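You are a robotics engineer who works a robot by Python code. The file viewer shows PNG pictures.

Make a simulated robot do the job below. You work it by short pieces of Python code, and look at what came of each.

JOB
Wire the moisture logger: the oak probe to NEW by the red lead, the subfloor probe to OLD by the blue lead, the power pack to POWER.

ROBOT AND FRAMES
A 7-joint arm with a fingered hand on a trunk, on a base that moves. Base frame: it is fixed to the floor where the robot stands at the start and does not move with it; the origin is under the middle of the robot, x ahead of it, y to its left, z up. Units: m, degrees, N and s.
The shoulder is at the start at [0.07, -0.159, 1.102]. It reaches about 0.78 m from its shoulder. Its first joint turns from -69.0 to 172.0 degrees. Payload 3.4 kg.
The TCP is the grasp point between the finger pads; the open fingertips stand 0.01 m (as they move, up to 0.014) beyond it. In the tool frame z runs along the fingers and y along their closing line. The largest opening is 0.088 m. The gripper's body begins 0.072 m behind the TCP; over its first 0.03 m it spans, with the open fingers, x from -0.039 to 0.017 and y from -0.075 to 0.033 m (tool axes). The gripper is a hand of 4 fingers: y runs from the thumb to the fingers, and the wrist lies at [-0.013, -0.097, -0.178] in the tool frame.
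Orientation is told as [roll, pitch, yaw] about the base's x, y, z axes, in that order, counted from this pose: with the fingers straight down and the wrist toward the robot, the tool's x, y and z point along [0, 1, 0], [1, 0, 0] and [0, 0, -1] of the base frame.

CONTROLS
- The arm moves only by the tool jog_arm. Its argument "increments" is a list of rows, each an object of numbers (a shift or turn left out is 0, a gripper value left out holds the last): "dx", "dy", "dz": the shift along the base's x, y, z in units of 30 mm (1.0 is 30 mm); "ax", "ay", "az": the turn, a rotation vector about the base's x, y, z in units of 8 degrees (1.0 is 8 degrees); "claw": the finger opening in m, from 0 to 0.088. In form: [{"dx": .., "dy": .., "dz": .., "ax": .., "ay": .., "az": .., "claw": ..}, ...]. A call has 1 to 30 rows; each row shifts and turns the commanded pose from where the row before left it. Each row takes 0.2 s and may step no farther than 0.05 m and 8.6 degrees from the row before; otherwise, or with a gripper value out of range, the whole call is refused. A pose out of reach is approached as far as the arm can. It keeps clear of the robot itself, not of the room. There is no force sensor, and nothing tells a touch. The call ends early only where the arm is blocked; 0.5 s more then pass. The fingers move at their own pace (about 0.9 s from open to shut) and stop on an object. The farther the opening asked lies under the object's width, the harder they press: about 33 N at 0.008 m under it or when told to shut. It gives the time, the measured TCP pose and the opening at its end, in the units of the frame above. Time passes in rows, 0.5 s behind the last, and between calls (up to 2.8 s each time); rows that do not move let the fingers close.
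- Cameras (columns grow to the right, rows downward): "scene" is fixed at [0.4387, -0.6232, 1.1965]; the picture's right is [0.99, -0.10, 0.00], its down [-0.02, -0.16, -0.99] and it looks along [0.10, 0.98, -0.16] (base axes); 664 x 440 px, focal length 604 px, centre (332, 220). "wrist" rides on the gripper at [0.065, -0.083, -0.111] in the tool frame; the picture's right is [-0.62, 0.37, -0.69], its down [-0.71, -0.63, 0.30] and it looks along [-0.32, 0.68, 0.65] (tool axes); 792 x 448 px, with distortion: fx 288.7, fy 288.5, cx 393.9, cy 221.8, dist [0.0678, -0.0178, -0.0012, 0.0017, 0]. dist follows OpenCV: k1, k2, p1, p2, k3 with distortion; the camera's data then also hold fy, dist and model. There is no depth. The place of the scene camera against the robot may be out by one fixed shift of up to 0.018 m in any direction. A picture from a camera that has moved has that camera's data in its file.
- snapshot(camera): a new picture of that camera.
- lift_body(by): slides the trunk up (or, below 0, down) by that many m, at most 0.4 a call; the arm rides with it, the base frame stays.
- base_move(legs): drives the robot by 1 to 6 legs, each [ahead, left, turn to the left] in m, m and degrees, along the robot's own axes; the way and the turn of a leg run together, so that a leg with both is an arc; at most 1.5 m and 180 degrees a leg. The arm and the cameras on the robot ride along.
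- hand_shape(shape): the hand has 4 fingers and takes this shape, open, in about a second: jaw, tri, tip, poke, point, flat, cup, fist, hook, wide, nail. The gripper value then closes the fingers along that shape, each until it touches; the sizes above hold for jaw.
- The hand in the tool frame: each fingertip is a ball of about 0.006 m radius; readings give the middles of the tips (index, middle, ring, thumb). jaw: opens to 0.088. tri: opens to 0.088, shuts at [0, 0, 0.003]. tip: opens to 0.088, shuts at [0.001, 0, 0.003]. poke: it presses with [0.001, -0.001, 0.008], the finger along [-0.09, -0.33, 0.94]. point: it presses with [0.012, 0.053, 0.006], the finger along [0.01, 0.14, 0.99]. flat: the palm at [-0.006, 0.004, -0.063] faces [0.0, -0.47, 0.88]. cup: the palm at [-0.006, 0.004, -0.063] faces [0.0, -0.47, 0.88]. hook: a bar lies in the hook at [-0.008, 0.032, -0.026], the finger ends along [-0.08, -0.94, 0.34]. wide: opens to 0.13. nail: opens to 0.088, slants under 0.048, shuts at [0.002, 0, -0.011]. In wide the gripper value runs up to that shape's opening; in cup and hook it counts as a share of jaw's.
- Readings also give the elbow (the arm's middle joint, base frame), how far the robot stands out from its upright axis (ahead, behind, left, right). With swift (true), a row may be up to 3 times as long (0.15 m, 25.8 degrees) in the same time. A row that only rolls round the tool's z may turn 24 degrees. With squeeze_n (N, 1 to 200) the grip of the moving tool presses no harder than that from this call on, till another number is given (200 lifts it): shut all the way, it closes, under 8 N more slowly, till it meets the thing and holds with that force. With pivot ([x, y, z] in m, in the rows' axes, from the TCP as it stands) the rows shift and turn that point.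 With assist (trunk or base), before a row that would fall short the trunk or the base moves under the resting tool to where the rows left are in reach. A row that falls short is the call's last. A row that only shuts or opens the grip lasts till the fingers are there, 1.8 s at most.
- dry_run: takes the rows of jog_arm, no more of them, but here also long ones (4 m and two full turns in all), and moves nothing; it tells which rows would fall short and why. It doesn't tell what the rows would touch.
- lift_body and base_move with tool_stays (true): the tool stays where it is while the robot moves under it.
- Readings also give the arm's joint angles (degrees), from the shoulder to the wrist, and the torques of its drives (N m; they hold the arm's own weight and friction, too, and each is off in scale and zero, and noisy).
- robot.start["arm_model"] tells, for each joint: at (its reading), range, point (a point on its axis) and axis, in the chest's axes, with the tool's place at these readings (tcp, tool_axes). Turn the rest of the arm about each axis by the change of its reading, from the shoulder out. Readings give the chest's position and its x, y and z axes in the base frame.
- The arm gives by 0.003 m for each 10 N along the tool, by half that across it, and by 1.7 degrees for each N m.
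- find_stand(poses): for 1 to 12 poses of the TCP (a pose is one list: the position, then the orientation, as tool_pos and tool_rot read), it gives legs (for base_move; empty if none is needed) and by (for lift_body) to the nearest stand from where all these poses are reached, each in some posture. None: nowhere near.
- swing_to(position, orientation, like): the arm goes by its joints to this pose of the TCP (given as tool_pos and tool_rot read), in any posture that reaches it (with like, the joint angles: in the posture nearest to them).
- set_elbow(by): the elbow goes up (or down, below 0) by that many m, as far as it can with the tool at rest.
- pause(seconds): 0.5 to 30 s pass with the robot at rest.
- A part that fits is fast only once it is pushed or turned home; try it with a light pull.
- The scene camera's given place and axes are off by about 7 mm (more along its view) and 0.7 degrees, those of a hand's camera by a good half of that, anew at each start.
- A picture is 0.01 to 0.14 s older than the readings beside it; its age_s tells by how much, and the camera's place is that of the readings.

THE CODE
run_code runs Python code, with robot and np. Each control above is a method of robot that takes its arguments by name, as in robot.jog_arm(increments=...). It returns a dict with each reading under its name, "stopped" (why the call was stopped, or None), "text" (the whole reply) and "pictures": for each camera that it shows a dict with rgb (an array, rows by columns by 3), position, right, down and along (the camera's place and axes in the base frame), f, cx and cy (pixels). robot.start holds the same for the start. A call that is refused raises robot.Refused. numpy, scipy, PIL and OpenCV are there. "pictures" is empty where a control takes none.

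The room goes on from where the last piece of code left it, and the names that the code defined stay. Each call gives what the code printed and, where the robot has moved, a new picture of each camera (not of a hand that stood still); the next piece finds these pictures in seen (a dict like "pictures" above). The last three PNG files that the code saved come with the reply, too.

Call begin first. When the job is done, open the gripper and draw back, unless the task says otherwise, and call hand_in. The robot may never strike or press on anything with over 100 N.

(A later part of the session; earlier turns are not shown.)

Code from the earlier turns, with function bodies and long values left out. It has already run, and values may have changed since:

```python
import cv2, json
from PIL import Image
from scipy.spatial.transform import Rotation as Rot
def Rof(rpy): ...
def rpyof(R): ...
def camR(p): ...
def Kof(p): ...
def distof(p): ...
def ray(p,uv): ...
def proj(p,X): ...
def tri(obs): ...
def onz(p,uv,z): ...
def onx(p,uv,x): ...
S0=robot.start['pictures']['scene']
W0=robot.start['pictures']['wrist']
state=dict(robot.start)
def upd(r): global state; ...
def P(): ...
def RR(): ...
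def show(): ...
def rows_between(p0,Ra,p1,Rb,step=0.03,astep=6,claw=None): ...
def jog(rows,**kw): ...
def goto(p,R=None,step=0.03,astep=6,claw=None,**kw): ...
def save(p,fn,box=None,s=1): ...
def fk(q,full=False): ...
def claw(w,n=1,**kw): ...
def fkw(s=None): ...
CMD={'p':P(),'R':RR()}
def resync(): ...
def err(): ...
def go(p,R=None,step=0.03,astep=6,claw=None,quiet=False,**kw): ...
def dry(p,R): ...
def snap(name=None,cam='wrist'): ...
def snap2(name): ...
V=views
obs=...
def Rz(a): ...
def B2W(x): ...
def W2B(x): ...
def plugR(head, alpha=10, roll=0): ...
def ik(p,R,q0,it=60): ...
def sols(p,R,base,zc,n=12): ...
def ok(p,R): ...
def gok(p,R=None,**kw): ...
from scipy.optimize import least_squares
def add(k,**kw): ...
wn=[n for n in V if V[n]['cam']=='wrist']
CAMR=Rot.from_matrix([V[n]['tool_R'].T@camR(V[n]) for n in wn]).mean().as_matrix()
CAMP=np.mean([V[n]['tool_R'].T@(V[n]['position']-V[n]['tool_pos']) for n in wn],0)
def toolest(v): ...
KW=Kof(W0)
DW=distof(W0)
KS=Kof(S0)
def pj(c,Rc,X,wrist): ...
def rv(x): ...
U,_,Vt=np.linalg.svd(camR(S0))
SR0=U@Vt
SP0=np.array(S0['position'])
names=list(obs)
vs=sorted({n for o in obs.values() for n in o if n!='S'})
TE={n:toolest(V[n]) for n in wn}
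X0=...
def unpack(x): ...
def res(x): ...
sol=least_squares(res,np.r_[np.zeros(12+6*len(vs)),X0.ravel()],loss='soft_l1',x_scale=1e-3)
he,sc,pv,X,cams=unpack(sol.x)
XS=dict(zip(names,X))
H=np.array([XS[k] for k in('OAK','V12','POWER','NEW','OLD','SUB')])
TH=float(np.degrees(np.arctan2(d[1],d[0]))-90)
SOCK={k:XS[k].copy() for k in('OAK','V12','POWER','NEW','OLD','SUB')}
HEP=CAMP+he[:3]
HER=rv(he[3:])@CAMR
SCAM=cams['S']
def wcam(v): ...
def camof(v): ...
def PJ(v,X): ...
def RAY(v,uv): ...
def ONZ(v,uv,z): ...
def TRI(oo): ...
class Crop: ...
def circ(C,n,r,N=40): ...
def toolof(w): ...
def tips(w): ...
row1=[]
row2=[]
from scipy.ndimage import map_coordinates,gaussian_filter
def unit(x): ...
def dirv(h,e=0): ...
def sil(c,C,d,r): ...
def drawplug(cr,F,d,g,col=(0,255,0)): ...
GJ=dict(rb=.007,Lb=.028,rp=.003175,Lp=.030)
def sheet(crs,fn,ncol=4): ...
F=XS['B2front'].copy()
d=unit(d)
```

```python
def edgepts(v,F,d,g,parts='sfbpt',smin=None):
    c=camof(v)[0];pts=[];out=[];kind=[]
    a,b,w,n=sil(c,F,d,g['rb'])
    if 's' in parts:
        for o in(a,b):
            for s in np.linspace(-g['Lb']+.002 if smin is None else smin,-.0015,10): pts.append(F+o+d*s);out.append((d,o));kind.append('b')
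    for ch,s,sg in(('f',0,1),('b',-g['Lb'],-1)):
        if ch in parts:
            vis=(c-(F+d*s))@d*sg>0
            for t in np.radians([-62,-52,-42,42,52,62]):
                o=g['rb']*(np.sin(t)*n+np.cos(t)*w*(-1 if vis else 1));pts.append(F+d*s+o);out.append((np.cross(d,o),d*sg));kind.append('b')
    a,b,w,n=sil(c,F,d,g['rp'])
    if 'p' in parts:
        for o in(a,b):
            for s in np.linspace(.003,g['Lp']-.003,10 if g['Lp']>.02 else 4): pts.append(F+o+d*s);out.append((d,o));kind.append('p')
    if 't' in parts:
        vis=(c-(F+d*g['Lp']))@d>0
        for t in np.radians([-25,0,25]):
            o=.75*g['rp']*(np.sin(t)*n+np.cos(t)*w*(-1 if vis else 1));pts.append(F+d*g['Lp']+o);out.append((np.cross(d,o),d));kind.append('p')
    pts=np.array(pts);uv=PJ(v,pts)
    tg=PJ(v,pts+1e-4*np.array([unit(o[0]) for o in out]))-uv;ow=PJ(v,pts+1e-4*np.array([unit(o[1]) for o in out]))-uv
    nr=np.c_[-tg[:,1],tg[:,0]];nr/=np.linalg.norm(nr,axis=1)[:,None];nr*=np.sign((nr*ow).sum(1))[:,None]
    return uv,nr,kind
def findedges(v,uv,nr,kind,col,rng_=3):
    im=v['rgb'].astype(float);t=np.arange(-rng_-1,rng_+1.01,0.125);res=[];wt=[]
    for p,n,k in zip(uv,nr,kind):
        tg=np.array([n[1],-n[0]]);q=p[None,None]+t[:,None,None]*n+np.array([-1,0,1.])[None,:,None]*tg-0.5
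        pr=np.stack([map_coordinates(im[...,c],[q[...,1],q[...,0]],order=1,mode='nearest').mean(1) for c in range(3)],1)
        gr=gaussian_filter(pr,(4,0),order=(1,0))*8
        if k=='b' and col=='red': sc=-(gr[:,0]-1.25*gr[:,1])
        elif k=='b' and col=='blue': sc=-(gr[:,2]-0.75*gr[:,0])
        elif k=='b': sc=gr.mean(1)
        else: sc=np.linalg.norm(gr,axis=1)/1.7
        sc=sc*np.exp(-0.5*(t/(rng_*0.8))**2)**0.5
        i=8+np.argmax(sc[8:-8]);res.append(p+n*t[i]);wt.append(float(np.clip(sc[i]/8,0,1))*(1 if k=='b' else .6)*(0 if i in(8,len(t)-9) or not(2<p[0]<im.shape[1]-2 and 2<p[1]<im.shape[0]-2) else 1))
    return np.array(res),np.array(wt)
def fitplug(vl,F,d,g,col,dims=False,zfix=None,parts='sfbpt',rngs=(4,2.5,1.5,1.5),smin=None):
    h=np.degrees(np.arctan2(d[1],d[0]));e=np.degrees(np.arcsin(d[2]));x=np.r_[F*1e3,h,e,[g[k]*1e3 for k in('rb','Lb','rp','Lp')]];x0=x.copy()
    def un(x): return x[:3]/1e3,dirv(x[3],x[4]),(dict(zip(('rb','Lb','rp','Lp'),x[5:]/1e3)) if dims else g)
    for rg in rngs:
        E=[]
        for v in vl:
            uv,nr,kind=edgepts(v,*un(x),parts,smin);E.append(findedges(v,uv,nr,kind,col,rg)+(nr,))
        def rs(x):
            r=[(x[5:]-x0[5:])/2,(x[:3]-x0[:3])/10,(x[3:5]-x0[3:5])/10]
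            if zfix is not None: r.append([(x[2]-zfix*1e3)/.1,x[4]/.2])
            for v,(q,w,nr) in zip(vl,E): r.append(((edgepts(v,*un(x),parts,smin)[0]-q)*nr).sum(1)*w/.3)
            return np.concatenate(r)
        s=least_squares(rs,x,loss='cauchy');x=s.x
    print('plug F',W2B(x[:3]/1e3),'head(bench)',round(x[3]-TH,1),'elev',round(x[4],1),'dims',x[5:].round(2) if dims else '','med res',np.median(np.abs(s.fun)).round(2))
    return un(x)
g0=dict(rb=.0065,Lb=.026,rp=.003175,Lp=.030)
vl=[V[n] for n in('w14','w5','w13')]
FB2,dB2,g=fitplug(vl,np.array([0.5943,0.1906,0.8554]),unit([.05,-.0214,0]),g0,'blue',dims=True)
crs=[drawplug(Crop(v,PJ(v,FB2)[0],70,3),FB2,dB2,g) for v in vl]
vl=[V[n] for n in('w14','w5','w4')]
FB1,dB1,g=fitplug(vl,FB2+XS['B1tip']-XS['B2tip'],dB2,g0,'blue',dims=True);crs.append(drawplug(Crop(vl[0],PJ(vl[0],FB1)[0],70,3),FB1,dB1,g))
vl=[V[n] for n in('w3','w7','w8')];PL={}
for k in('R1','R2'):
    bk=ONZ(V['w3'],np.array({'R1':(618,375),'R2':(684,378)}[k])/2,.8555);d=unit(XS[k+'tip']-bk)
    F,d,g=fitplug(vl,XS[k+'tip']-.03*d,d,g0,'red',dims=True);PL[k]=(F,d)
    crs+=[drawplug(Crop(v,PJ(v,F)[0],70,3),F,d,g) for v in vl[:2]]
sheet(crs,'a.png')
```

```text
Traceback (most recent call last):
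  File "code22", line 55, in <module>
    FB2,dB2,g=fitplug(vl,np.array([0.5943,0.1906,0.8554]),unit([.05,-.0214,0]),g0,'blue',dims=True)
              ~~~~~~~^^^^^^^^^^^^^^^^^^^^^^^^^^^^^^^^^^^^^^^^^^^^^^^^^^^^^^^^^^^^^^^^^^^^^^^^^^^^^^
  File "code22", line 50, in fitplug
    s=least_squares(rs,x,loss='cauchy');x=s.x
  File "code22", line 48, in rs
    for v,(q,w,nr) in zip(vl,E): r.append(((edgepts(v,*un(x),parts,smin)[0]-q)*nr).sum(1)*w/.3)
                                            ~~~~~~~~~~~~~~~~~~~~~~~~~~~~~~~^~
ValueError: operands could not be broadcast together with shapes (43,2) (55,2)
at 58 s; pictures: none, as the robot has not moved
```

```python
def fitplug(vl,F,d,g,col,dims=False,zfix=None,parts='sfbpt',rngs=(4,2.5,1.5,1.5),smin=None):
    h=np.degrees(np.arctan2(d[1],d[0]));e=np.degrees(np.arcsin(d[2]));x0=np.r_[F*1e3,h,e,[g[k]*1e3 for k in('rb','Lb','rp','Lp')]];x=np.zeros(9)
    def un(x): x=x+x0;return x[:3]/1e3,dirv(x[3],x[4]),(dict(zip(('rb','Lb','rp','Lp'),x[5:]/1e3)) if dims else g)
    for rg in rngs:
        E=[]
        for v in vl:
            uv,nr,kind=edgepts(v,*un(x),parts,smin);E.append(findedges(v,uv,nr,kind,col,rg)+(nr,))
        def rs(x):
            r=[x[5:]/2,x[:3]/10,x[3:5]/10]
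            if zfix is not None: r.append([(x[2]+x0[2]-zfix*1e3)/.1,(x[4]+x0[4])/.2])
            for v,(q,w,nr) in zip(vl,E):
                a=((edgepts(v,*un(x),parts,smin)[0]-q)*nr).sum(1)*w/.3;r.append(np.sign(a)*np.sqrt(2*(np.sqrt(1+a*a)-1)))
            return np.concatenate(r)
        s=least_squares(rs,x,bounds=(-np.r_[[30]*5,[4]*4],np.r_[[30]*5,[4]*4]),diff_step=None,max_nfev=30);x=s.x
    y=x+x0
    print('plug F',W2B(y[:3]/1e3),'head(bench)',round(y[3]-TH,1),'elev',round(y[4],1),'dims',y[5:].round(2) if dims else '','med res',np.median(np.abs(s.fun)).round(2))
    return un(x)
vl=[V[n] for n in('w14','w5','w13')]
FB2,dB2,g=fitplug(vl,np.array([0.5943,0.1906,0.8554]),unit([.05,-.0214,0]),g0,'blue',dims=True)
crs=[drawplug(Crop(v,PJ(v,FB2)[0],70,3),FB2,dB2,g) for v in vl]
vl=[V[n] for n in('w14','w5','w4')]
FB1,dB1,g=fitplug(vl,FB2+XS['B1tip']-XS['B2tip'],dB2,g0,'blue',dims=True);crs.append(drawplug(Crop(vl[0],PJ(vl[0],FB1)[0],70,3),FB1,dB1,g))
vl=[V[n] for n in('w3','w7','w8')];PL={}
for k in('R1','R2'):
    bk=ONZ(V['w3'],np.array({'R1':(618,375),'R2':(684,378)}[k])/2,.8555);d=unit(XS[k+'tip']-bk)
    F,d,g=fitplug(vl,XS[k+'tip']-.03*d,d,g0,'red',dims=True);PL[k]=(F,d)
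    crs+=[drawplug(Crop(v,PJ(v,F)[0],70,3),F,d,g) for v in vl[:2]]
sheet(crs,'a.png')
```

```text
plug F [ 0.6245 -0.0091  0.8561] head(bench) -41.8 elev 1.5 dims [ 6.92 25.62  2.76 29.14] med res 0.5
plug F [ 0.5979 -0.0386  0.8564] head(bench) -41.4 elev 0.8 dims [ 6.89 25.51  2.7  29.48] med res 0.41
plug F [0.5377 0.1862 0.8569] head(bench) 81.1 elev -2.3 dims [ 6.56 24.39  2.87 30.53] med res 0.92
plug F [0.5755 0.1812 0.8569] head(bench) 81.0 elev -2.4 dims [ 6.53 24.54  2.9  30.4 ] med res 0.77
at 58 s; pictures: a.png
```

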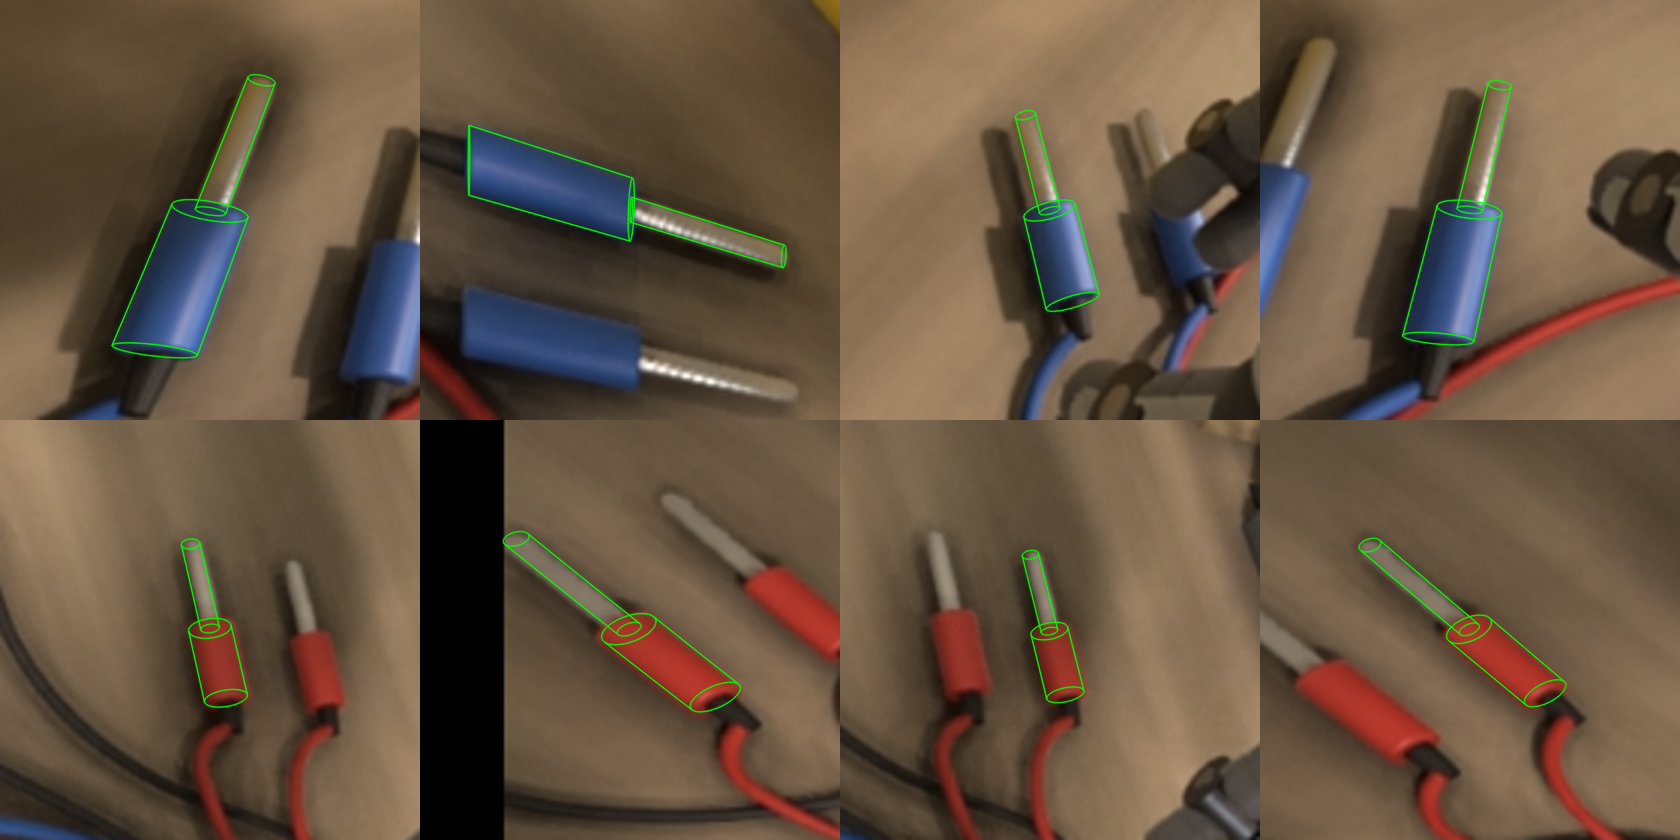

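```python
GJ=dict(rb=.00675,Lb=.025,rp=.003,Lp=.030);ZT=0.8492
def topmap(v,z=0.852,u=(0.38,0.76),vv=(-0.30,0.40),res=0.0005):
    U_,V_=np.meshgrid(np.arange(u[1],u[0],-res),np.arange(vv[1],vv[0],-res),indexing='ij')
    X=np.c_[U_.ravel(),V_.ravel(),np.full(U_.size,z)]@Rz(TH).T
    uv=PJ(v,X);c,Rc=camof(v);Y=(X-c)@Rc;bad=(Y[:,2]<0.02)|(np.hypot(Y[:,0],Y[:,1])>1.65*Y[:,2]);uv[bad]=-100
    uv=(uv.reshape(U_.shape+(2,))-0.5).astype(np.float32)
    im=cv2.remap(v['rgb'],uv[...,0],uv[...,1],cv2.INTER_CUBIC)
    for a in np.arange(np.ceil(u[0]*20)/20,u[1],.05):
        y=int((u[1]-a)/res);cv2.line(im,(0,y),(12,y),(255,255,255),1);cv2.putText(im,'%.2f'%a,(14,y+4),0,.4,(255,255,255))
    for a in np.arange(np.ceil(vv[0]*20)/20,vv[1],.05):
        x=int((vv[1]-a)/res);cv2.line(im,(x,0),(x,12),(255,255,255),1);cv2.putText(im,'%.2f'%a,(x-15,24),0,.4,(255,255,255))
    return im
save(topmap(V['w1']),'a.png');save(topmap(V['w7'],u=(0.42,0.70),vv=(-0.1,0.25),res=.00025),'b.png')
```

```text
at 58 s; pictures: a.png, b.png
```

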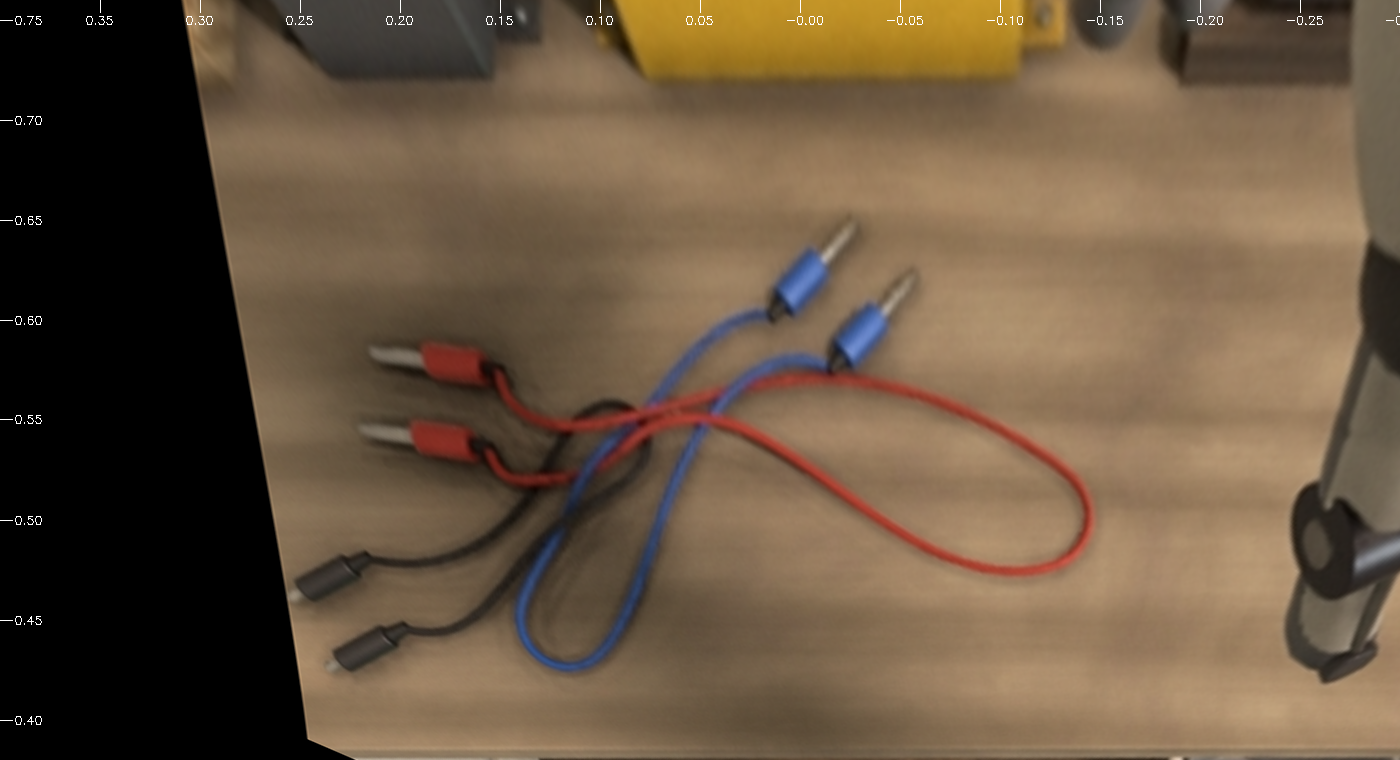

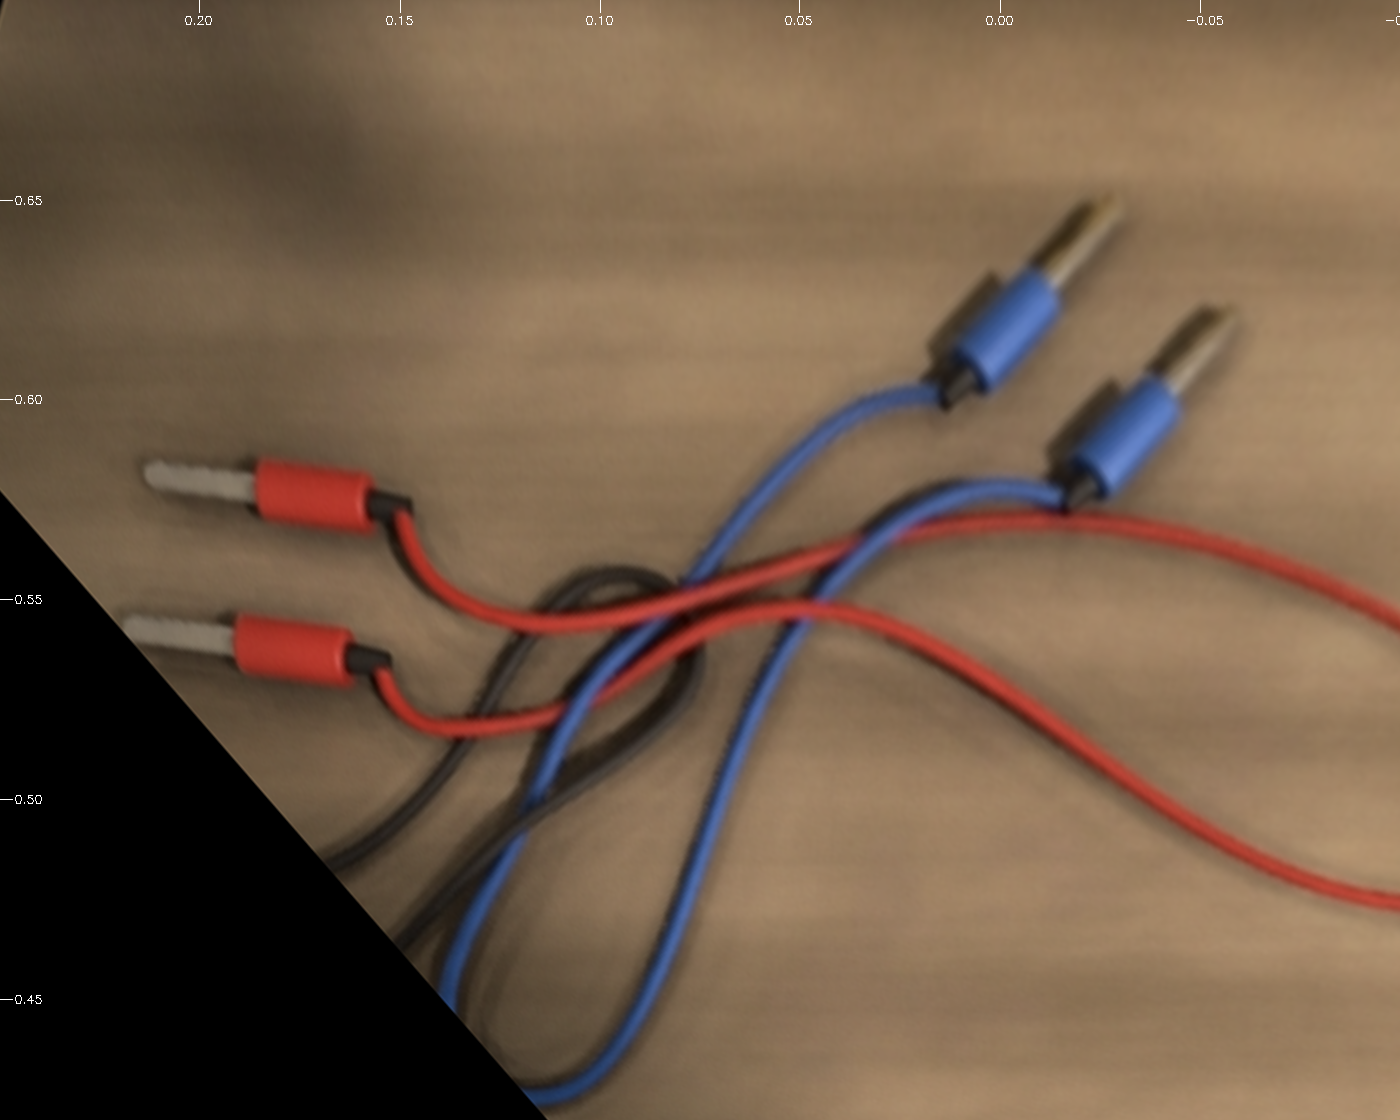

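```python
def head(d): return float(np.degrees(np.arctan2(d[1],d[0])))
def chain(seq):
    rows=[];p,R=CMD['p'],CMD['R'];marks=[]
    for p1,R1 in seq:
        rows+=rows_between(p,R,p1,R1,0.08,15);p,R=np.array(p1),R1;marks.append(len(rows))
    r=robot.dry_run(increments=rows);print(marks,r['text'].split('fingertips')[0]);return r
F,d=PL['R2'];G=F-0.014*d;Rg=plugR(head(d),10);up=np.array([0,0,1.]);UU=B2W([1,0,0]);VV=B2W([0,1,0])
Ri=plugR(TH,10)
r=chain([(G+0.1*up,Rg),(G,Rg),(G+.07*up,Rg),(B2W([0.64,0.2,0.92]),Ri),(SOCK['NEW']-0.09*UU,Ri),(SOCK['NEW']-0.012*UU,Ri)])
print(r.keys())
base=state['robot x, y, heading']
for k,(p,R) in {'G':(G,Rg),'mid':(B2W([0.64,0.2,0.92]),Ri),'pre':(SOCK['NEW']-0.09*UU,Ri),'NEW':(SOCK['NEW']-0.012*UU,Ri),'OAK':(SOCK['OAK']-0.012*UU,Ri),'B2':(FB2,plugR(head(dB2),10))}.items():
    s=sols(p,R,base,1.145,25);print(k)
    for t in s:
        if t[1][5]>0: print('    ',t)
```

```text
[4, 6, 7, 13, 16, 17] every row is in reach

dict_keys(['stopped', 'text', 'every row is in reach', 'fingertips at the last pose, as now bent (base frame)', 'pictures'])
G
     (21.0, array([114.,  18., -58., 123., -40.,  54.,  77.]), 1.24)
     (21.0, array([ 51., 123.,  87., 123.,  32.,  35., -70.]), 1.23)
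     (21.0, array([ 89.,   5., -67., 123., -36.,  71., 101.]), 1.13)
     (21.0, array([ 71., 125.,  76., 123.,  37.,  41., -85.]), 1.18)
     (21.0, array([135.,  31., -55., 123., -37.,  40.,  53.]), 1.3)
     (18.0, array([ 89., 129.,  67., 123.,  40.,  48., -97.]), 1.14)
     (16.0, array([154.,  41., -57., 123., -26.,  31.,  28.]), 1.31)
     (16.0, array([ -7., 131., 117., 123.,  -7.,  26.,  -3.]), 1.31)
     (0.0, array([  -3.,    7., -115.,  123.,   14.,   91., -172.]), 0.87)
mid
     (25.0, array([135.,  23., -36.,  95., 139.,  44., -42.]), 1.31)
     (24.0, array([146.,  40., -25.,  95., 113.,  59., -29.]), 1.3)
     (7.0, array([ 39.,  90., 132.,  95.,  62., 108., -30.]), 1.14)
     (7.0, array([163.,  73.,  -8.,  95.,  79.,  92., -25.]), 1.21)
     (7.0, array([ 95.,  90.,  76.,  95.,  62., 108., -31.]), 1.14)
     (7.0, array([115.,  90.,  56.,  95.,  62., 108., -31.]), 1.14)
     (7.0, array([106.,  90.,  64.,  95.,  62., 108., -31.]), 1.14)
     (0.0, array([ 114.,    4.,  -56.,   95., -164.,   38.,  -82.]), 1.25)
     (0.0, array([ 114.,    4.,  -56.,   95., -164.,   38.,  -82.]), 1.25)
     (0.0, array([ 23.,  90., 147.,  95.,  62., 107., -30.]), 1.14)
pre
     (30.0, array([ 54., 117.,  94.,  93.,  68.,  75., -45.]), 1.21)
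     (16.0, array([ 116.,   32.,  -67.,   93., -148.,   21., -117.]), 1.23)
     (12.0, array([158.,  48., -61.,  93., 109.,  35., -44.]), 1.3)
     (10.0, array([136., 128.,  62.,  93.,  25., 105., -73.]), 1.03)
     (1.0, array([ 121.,   33.,  -65.,   93., -163.,   19., -105.]), 1.25)
     (0.0, array([170.,  53., -62.,  93.,  98.,  43., -41.]), 1.29)
     (0.0, array([130.,  37., -63.,  93., 164.,  19., -80.]), 1.27)
NEW
     (38.0, array([ 59., 101.,  96.,  67.,  66.,  77., -58.]), 1.16)
     (26.0, array([  99.,   37.,  -69.,   67., -138.,   39., -114.]), 1.17)
     (23.0, array([138., 109.,  49.,  67.,  37.,  92., -70.]), 1.08)
     (23.0, array([138., 109.,  49.,  67.,  37.,  92., -70.]), 1.08)
     (20.0, array([150.,  60., -46.,  67., 116.,  47., -59.]), 1.24)
     (8.0, array([162., 118.,  46.,  67.,  17.,  98., -81.]), 1.03)
     (5.0, array([165.,  67., -46.,  67., 100.,  55., -55.]), 1.23)
     (1.0, array([124.,  47., -55.,  67., 163.,  35., -81.]), 1.23)
     (0.0, array([ 111.,   41.,  -62.,   67., -164.,   35., -100.]), 1.2)
     (0.0, array([124.,  47., -55.,  67., 164.,  35., -82.]), 1.23)
     (0.0, array([-56., 133., 125.,  67., 164.,  35., -82.]), 1.23)
OAK
     (37.0, array([110.,  33.,   3.,  49., 127.,  76., -40.]), 1.2)
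     (25.0, array([102.,  47.,  42.,  49.,  93.,  90., -35.]), 1.17)
     (23.0, array([100.,  48.,  48.,  49.,  88.,  92., -35.]), 1.16)
     (22.0, array([ 99.,  49.,  50.,  49.,  87.,  93., -35.]), 1.16)
     (18.0, array([  92.,    5.,  -68.,   49., -146.,   71.,  -72.]), 1.14)
     (10.0, array([  95.,    6.,  -61.,   49., -154.,   69.,  -69.]), 1.15)
     (3.0, array([107.,  19., -25.,  49., 161.,  69., -51.]), 1.2)
     (0.0, array([  98.,    8.,  -53.,   49., -164.,   68.,  -65.]), 1.17)
     (0.0, array([  98.,    8.,  -53.,   49., -164.,   68.,  -65.]), 1.17)
     (0.0, array([  98.,    8.,  -53.,   49., -164.,   68.,  -65.]), 1.17)
B2
     (34.0, array([  83.,   33.,  -71.,   68., -130.,   65.,  -79.]), 1.11)
     (23.0, array([ 55.,  99.,  92.,  68.,  84.,  92., -21.]), 1.16)
     (19.0, array([131.,  56., -43.,  68., 145.,  60., -36.]), 1.22)
     (19.0, array([ 81.,  99.,  73.,  68.,  77.,  96., -22.]), 1.14)
     (19.0, array([ 81.,  99.,  73.,  68.,  78.,  96., -22.]), 1.14)
     (15.0, array([129.,  55., -44.,  68., 149.,  59., -37.]), 1.22)
     (11.0, array([126.,  53., -45.,  68., 153.,  58., -40.]), 1.22)
     (11.0, array([126.,  53., -45.,  68., 153.,  58., -40.]), 1.22)
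     (7.0, array([130., 107.,  43.,  68.,  57., 108., -26.]), 1.09)
     (4.0, array([ 101.,   40.,  -59.,   68., -160.,   57.,  -65.]), 1.17)
     (0.0, array([ 103.,   40.,  -57.,   68., -164.,   56.,  -63.]), 1.17)
     (0.0, array([ 103.,   40.,  -57.,   68., -164.,   56.,  -63.]), 1.17)
     (0.0, array([ 103.,   40.,  -57.,   68., -164.,   56.,  -63.]), 1.17)
     (0.0, array([ 103.,   40.,  -57.,   68., -164.,   56.,  -63.]), 1.17)
at 58 s; pictures: scene, wrist
```

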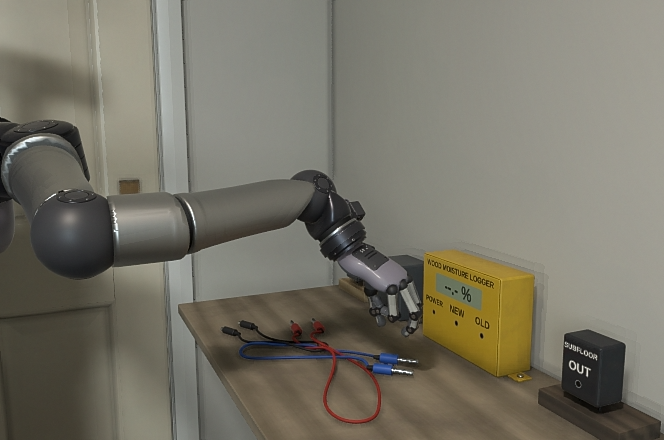

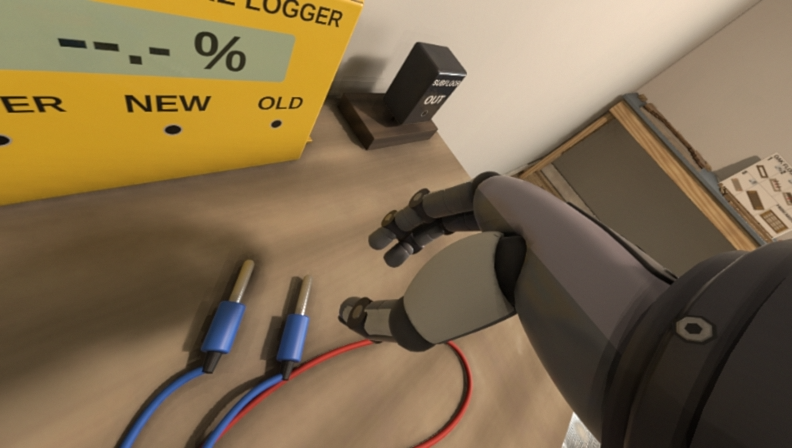

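```python
gok(G+0.09*up,Rg,claw=0.026);show();snap2('w15')
gok(G+0.035*up,Rg,step=0.015);show();w,s=snap2('w16')
crs=[]
for k in('R1','R2'):
    F,d=PL[k];F,d,_=fitplug([w],F,d,GJ,'red',zfix=0.856);PL[k+'n']=(F,d)
a=Crop(w,PJ(w,G)[0],(130,100),4)
for k in('R1n','R2n'): drawplug(a,*PL[k],GJ)
for t in tips(w)[[0,1,3]]: a.ball(t,.006,(0,255,255))
save(a.im,'a.png');print(state['fingertips'])
```

```text
read-cmd mm [-1.8  0.2 -2.3] deg [-0.   0.1  0.3] | fk-cmd [-2.7  0.1 -1.4] [0.1 0.  0.3] grip 0.0267
t 60.3 pos [0.4882, 0.3417, 0.9452] rot [10.0, 0.1, 9.9] grip 0.0267 q [101.2, 134.2, 80.2, 129.0, 54.9, 66.9, -114.3] base [-0.0689, 0.2395, 72.1] chest [-0.0676, 0.236, 1.1429] elbow [0.2602, 0.0276, 1.1053]
  read-cmd mm [-0.4  1.8  1.1] deg [0.1 0.1 0.2] | fk-cmd [-0.8  2.7  1.2] [0.2 0.  0.2] grip 0.0267
t 61.7 pos [0.4896, 0.3433, 0.8936] rot [10.1, 0.1, 9.8] grip 0.0267 q [101.5, 133.2, 69.3, 126.5, 46.2, 59.4, -109.4] base [-0.0689, 0.2395, 72.1] chest [-0.0675, 0.2362, 1.1429] elbow [0.2622, 0.0301, 1.0982]
plug F [0.5387 0.1868 0.856 ] head(bench) 81.8 elev -0.0 dims  med res 0.1
plug F [0.5766 0.1815 0.856 ] head(bench) 82.2 elev -0.0 dims  med res 0.24
[[0.0073, 0.0182, 0.0025], [-0.0066, 0.019, 0.003], [-0.0209, -0.0061, -0.0459], [0.0006, -0.0193, 0.0026]]
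at 62 s; pictures: scene, wrist, a.png
```

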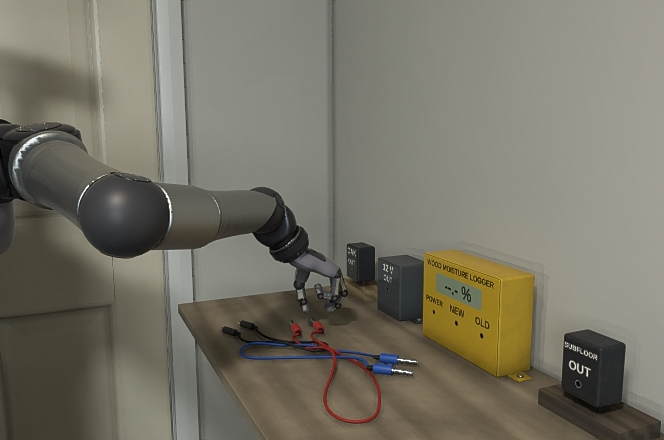

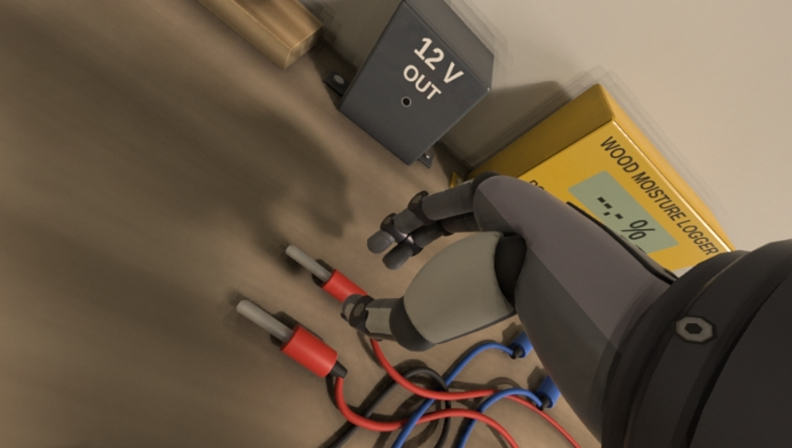

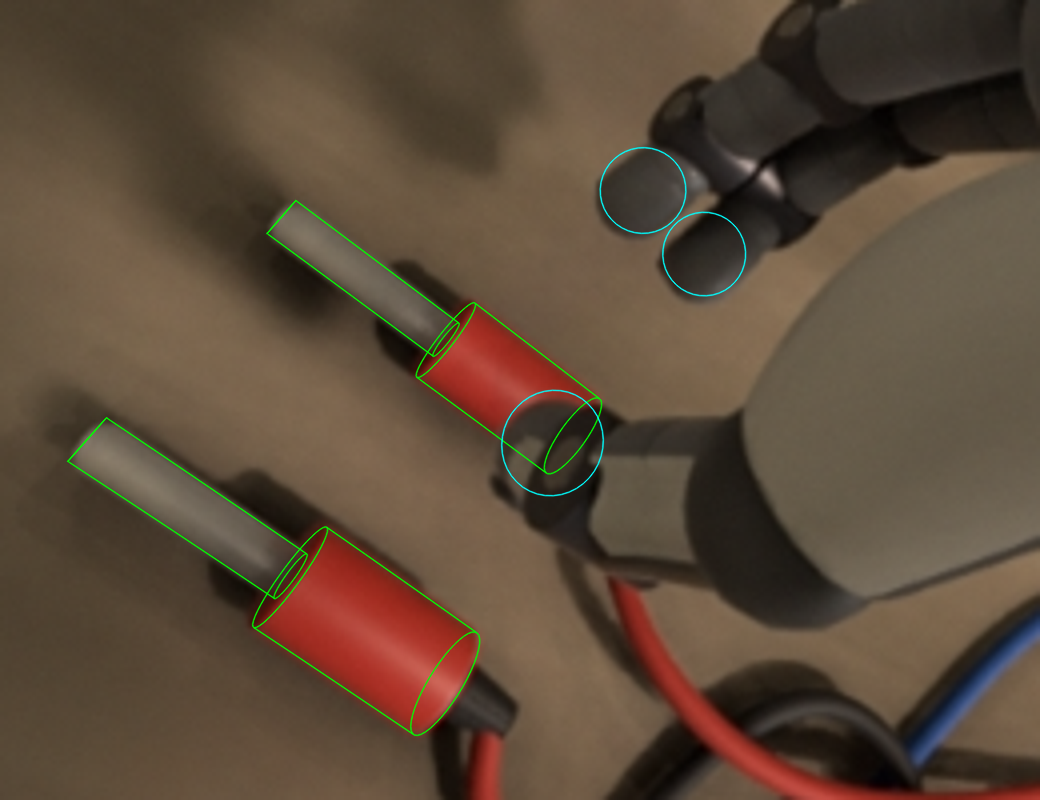

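```python
F,d=PL['R2n'];Rg=plugR(head(d),10);G=F-0.0135*d;G[2]=0.8675
def servo(w,target,R=None,**kw):
    p,Rn=toolof(w)
    Rc=CMD['R'] if R is None else R@Rn.T@CMD['R']
    return go(CMD['p']+np.array(target)-p,Rc,**kw)
servo(w,G,Rg,step=0.008);w,s=snap2('w17');print('tool-G',W2B(toolof(w)[0]-G)*1e3)
def intool(w,F,d):
    p,R=toolof(w);dd=R.T@d;f=R.T@(F-p);print('in tool: F',np.round(f*1e3,1),'yaw',round(np.degrees(np.arctan2(dd[1],np.hypot(dd[0],dd[2]))),1),'alpha',round(np.degrees(np.arctan2(dd[2],dd[0])),1));return f,dd
def look(w,s,F,d,g,fn='a.png',extra=()):
    a=Crop(w,PJ(w,F)[0],(110,85),4,1.2);b=Crop(s,PJ(s,F)[0],(36,34),10,1.3)
    raw=[a.im.copy(),b.im.copy()]
    for c in(a,b):
        drawplug(c,F,d,g)
        for t in tips(w)[[0,1,3]]: c.ball(t,.006,(0,255,255))
        for X in extra: c.line(circ(X,UU,.0035),(255,255,0),True)
    save(np.hstack([a.im,b.im]),fn);save(np.hstack(raw),'raw.png')
F,d,_=fitplug([w],F,d,GJ,'red',zfix=0.856,parts='sfpt',smin=-.012);intool(w,F,d)
look(w,s,F,d,GJ);print(tips(w)[:,2]-ZT)
```

```text
read-cmd mm [-0.9  3.7 -0.2] deg [-0.2  0.4  0.1] | fk-cmd [-1.7  2.8  1.1] [-0.3  0.2  0.1] grip 0.0267
tool-G [-1.1443  1.0394 -0.2201]
plug F [0.5757 0.1812 0.856 ] head(bench) 81.9 elev -0.0 dims  med res 0.24
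in tool: F [10.2  0.4 13.2] yaw 0.2 alpha 9.7
[0.0168 0.0139 0.0598 0.0157]
at 63 s; pictures: scene, wrist, a.png, raw.png
```

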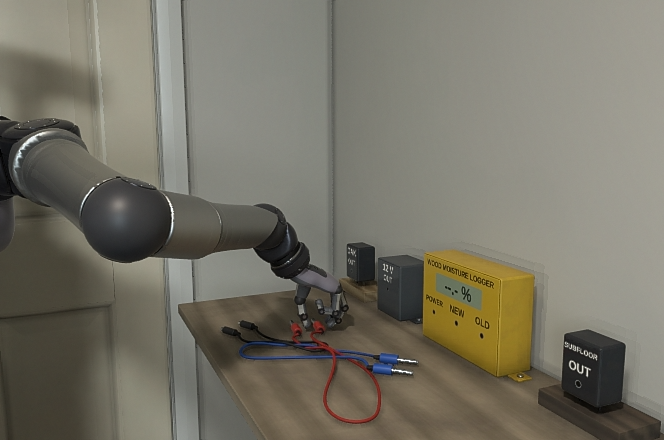

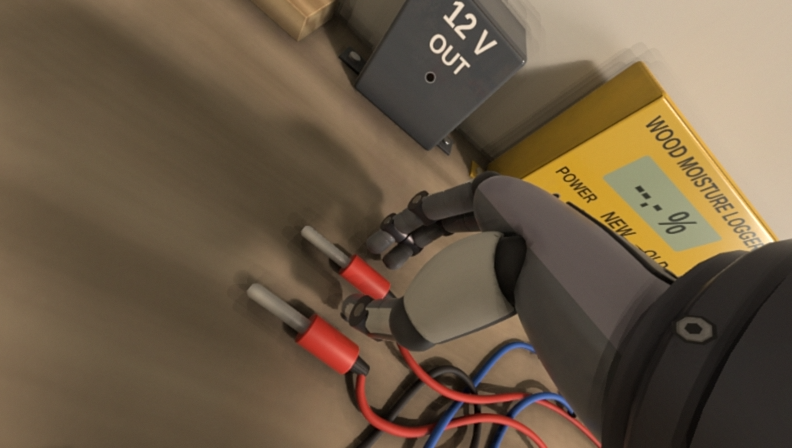

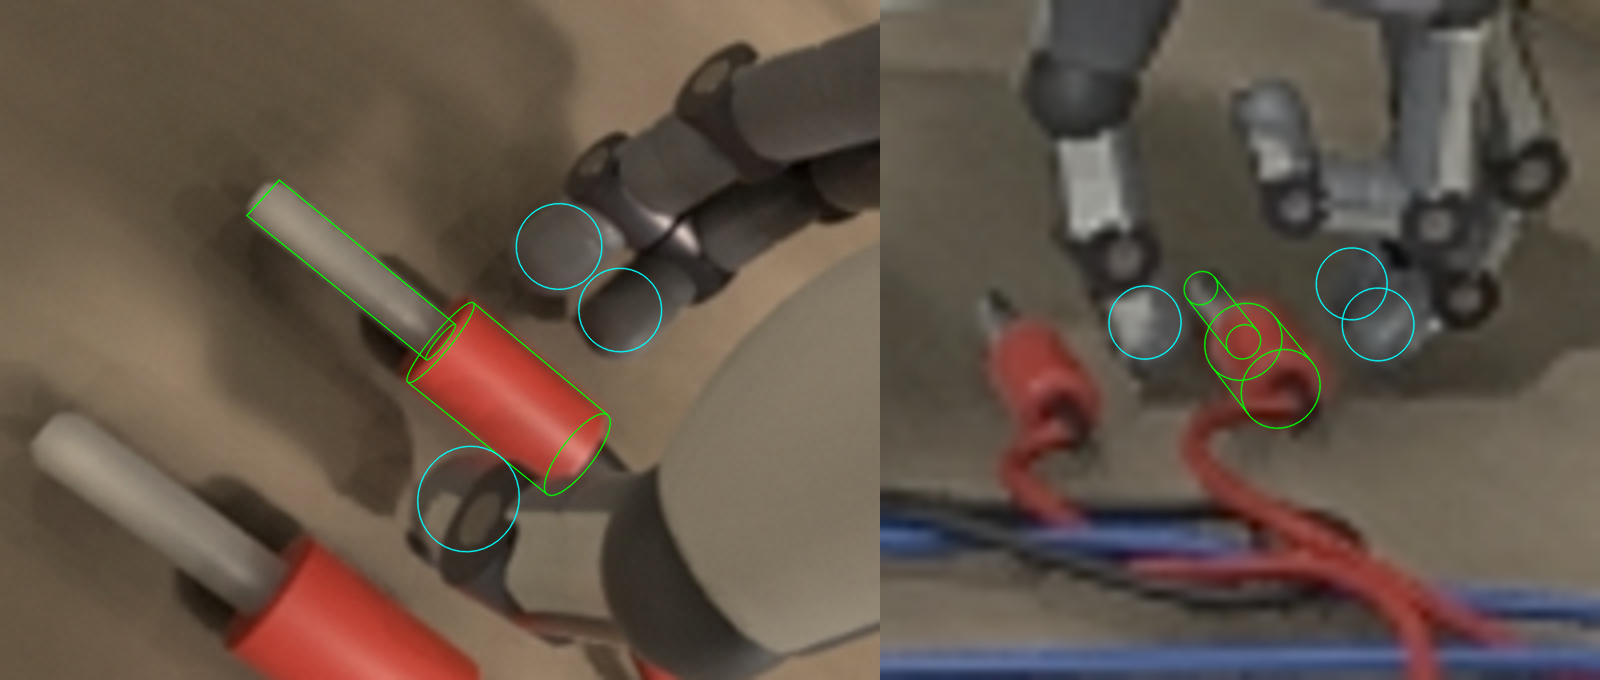

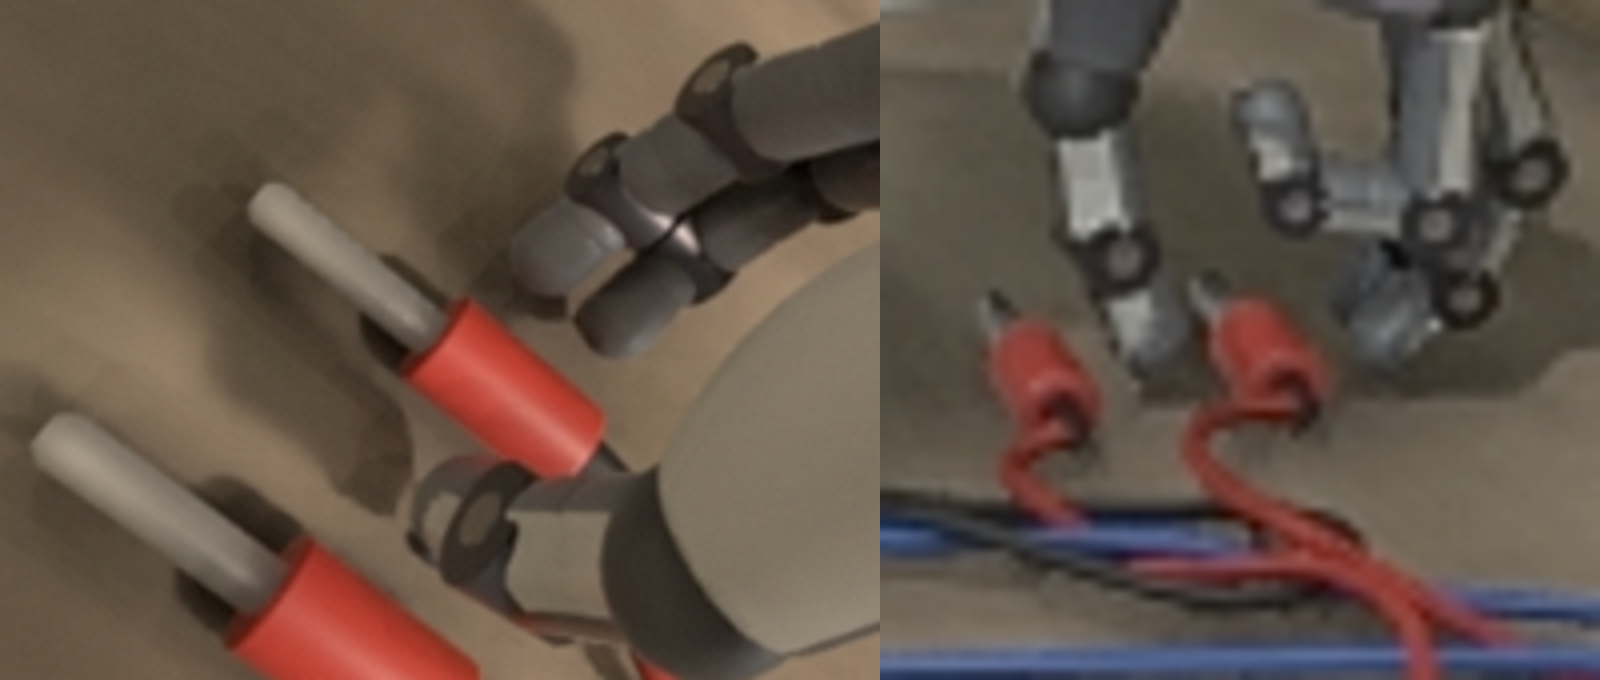

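```python
go(CMD['p']-0.0017*d-0.005*up,step=0.003);w,s=snap2('w18');print(state['fingertips'],toolof(w)[0],state['joint torques'])
ims=[Crop(s,PJ(s,F)[0],(30,24),9,1.3).im];ims2=[Crop(w,PJ(w,G)[0],(68,54),4,1.3).im]
for i in range(2):
    go(CMD['p']-0.0015*up,step=0.003);w,s=snap2('w18%d'%i);print(state['fingertips'],toolof(w)[0],state['joint torques'])
    ims.append(Crop(s,PJ(s,F)[0],(30,24),9,1.3).im);ims2.append(Crop(w,(365,275),(68,54),4,1.3).im)
sheet(ims+ims2,'a.png',3)
```

```text
read-cmd mm [-1.6  1.5  1.1] deg [-0.2  0.4  0.1] | fk-cmd [-2.2  3.   2. ] [-0.2  0.3  0.2] grip 0.0267
[[0.0073, 0.0182, 0.0025], [-0.0066, 0.019, 0.003], [-0.0209, -0.0061, -0.0459], [0.0006, -0.0193, 0.0026]] [0.49   0.3406 0.863 ] [-1.4, -2.13, 5.14, 1.18, -0.35, -0.35, 0.04]
  read-cmd mm [-0.7  1.5  1.8] deg [-0.2  0.4  0.1] | fk-cmd [-2.   2.8  2.2] [-0.2  0.3  0. ] grip 0.0267
[[0.0073, 0.0182, 0.0025], [-0.0066, 0.019, 0.003], [-0.0209, -0.0061, -0.0459], [0.0006, -0.0193, 0.0026]] [0.4904 0.3411 0.8617] [-1.08, -3.06, 4.97, 1.11, -0.33, -0.3, 0.03]
  read-cmd mm [-0.6  1.   2.3] deg [-0.2  0.2  0.2] | fk-cmd [-1.5  2.5  3.2] [-0.2  0.1  0.2] grip 0.0266
[[0.0073, 0.0182, 0.0025], [-0.0066, 0.019, 0.003], [-0.0209, -0.0061, -0.0459], [0.0006, -0.0193, 0.0026]] [0.4905 0.3406 0.8614] [-2.63, -1.47, 3.83, 1.18, -0.12, 0.08, 0.03]
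at 65 s; pictures: scene, wrist, a.png
```

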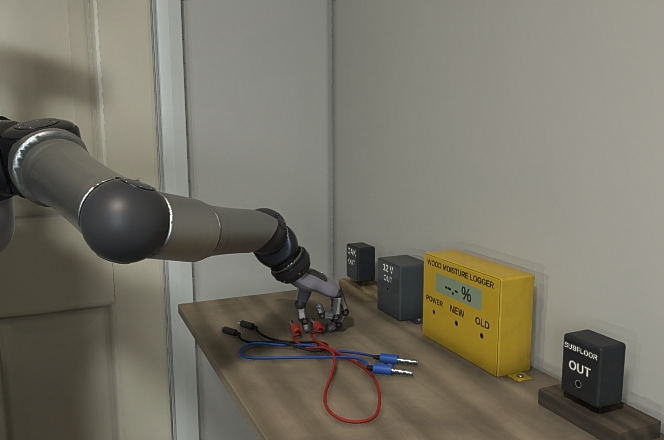

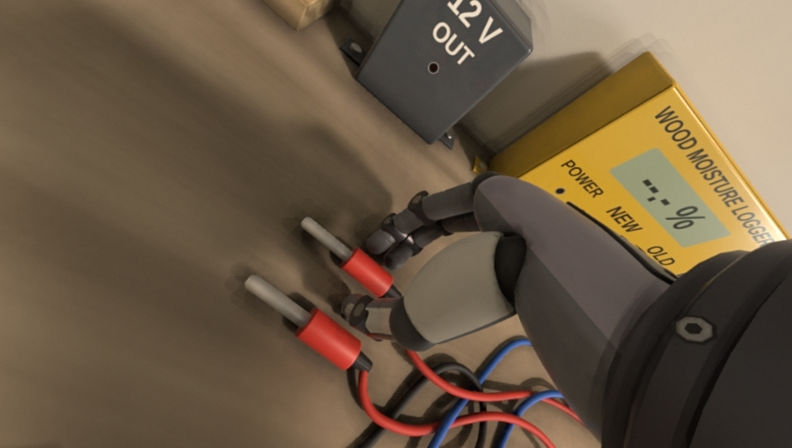

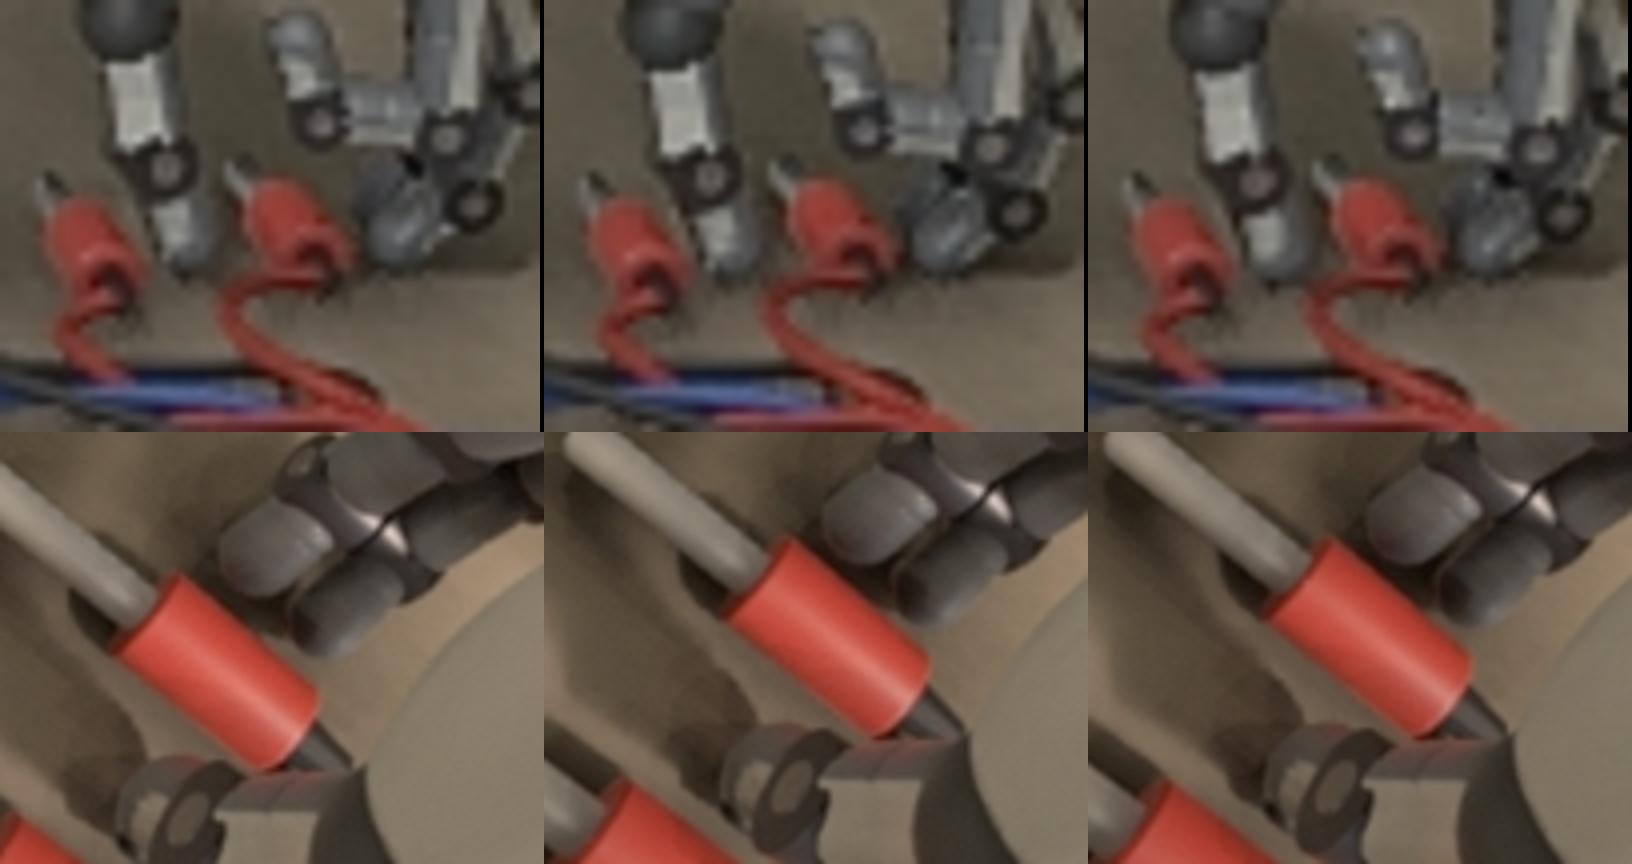

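```python
go(CMD['p']+0.0007*up,step=0.003)
claw(0.0,squeeze_n=25);w,s=snap2('w19');print(state['fingertips'],state['grip_width'],toolof(w)[0],state['joint torques'])
F,d,_=fitplug([w],F,d,GJ,'red',zfix=0.856,parts='sfpt',smin=-.007);intool(w,F,d)
look(w,s,F,d,GJ)
```

```text
read-cmd mm [-0.7  0.8  2. ] deg [-0.1 -0.   0.3] | fk-cmd [-1.8  2.3  2.9] [-0.1 -0.1  0.2] grip 0.0261
[[0.0095, 0.0084, 0.0041], [-0.012, 0.0082, 0.0022], [-0.0204, -0.0062, -0.0527], [-0.0003, -0.0108, 0.0027]] 0.0059 [0.4895 0.3401 0.8614] [-2.67, -1.65, 3.95, 0.6, -0.05, -0.04, -0.09]
plug F [0.5779 0.1808 0.856 ] head(bench) 92.5 elev -0.0 dims  med res 0.1
in tool: F [14.1  3.5  7.9] yaw -10.2 alpha 9.9
at 67 s; pictures: scene, wrist, a.png, raw.png
```

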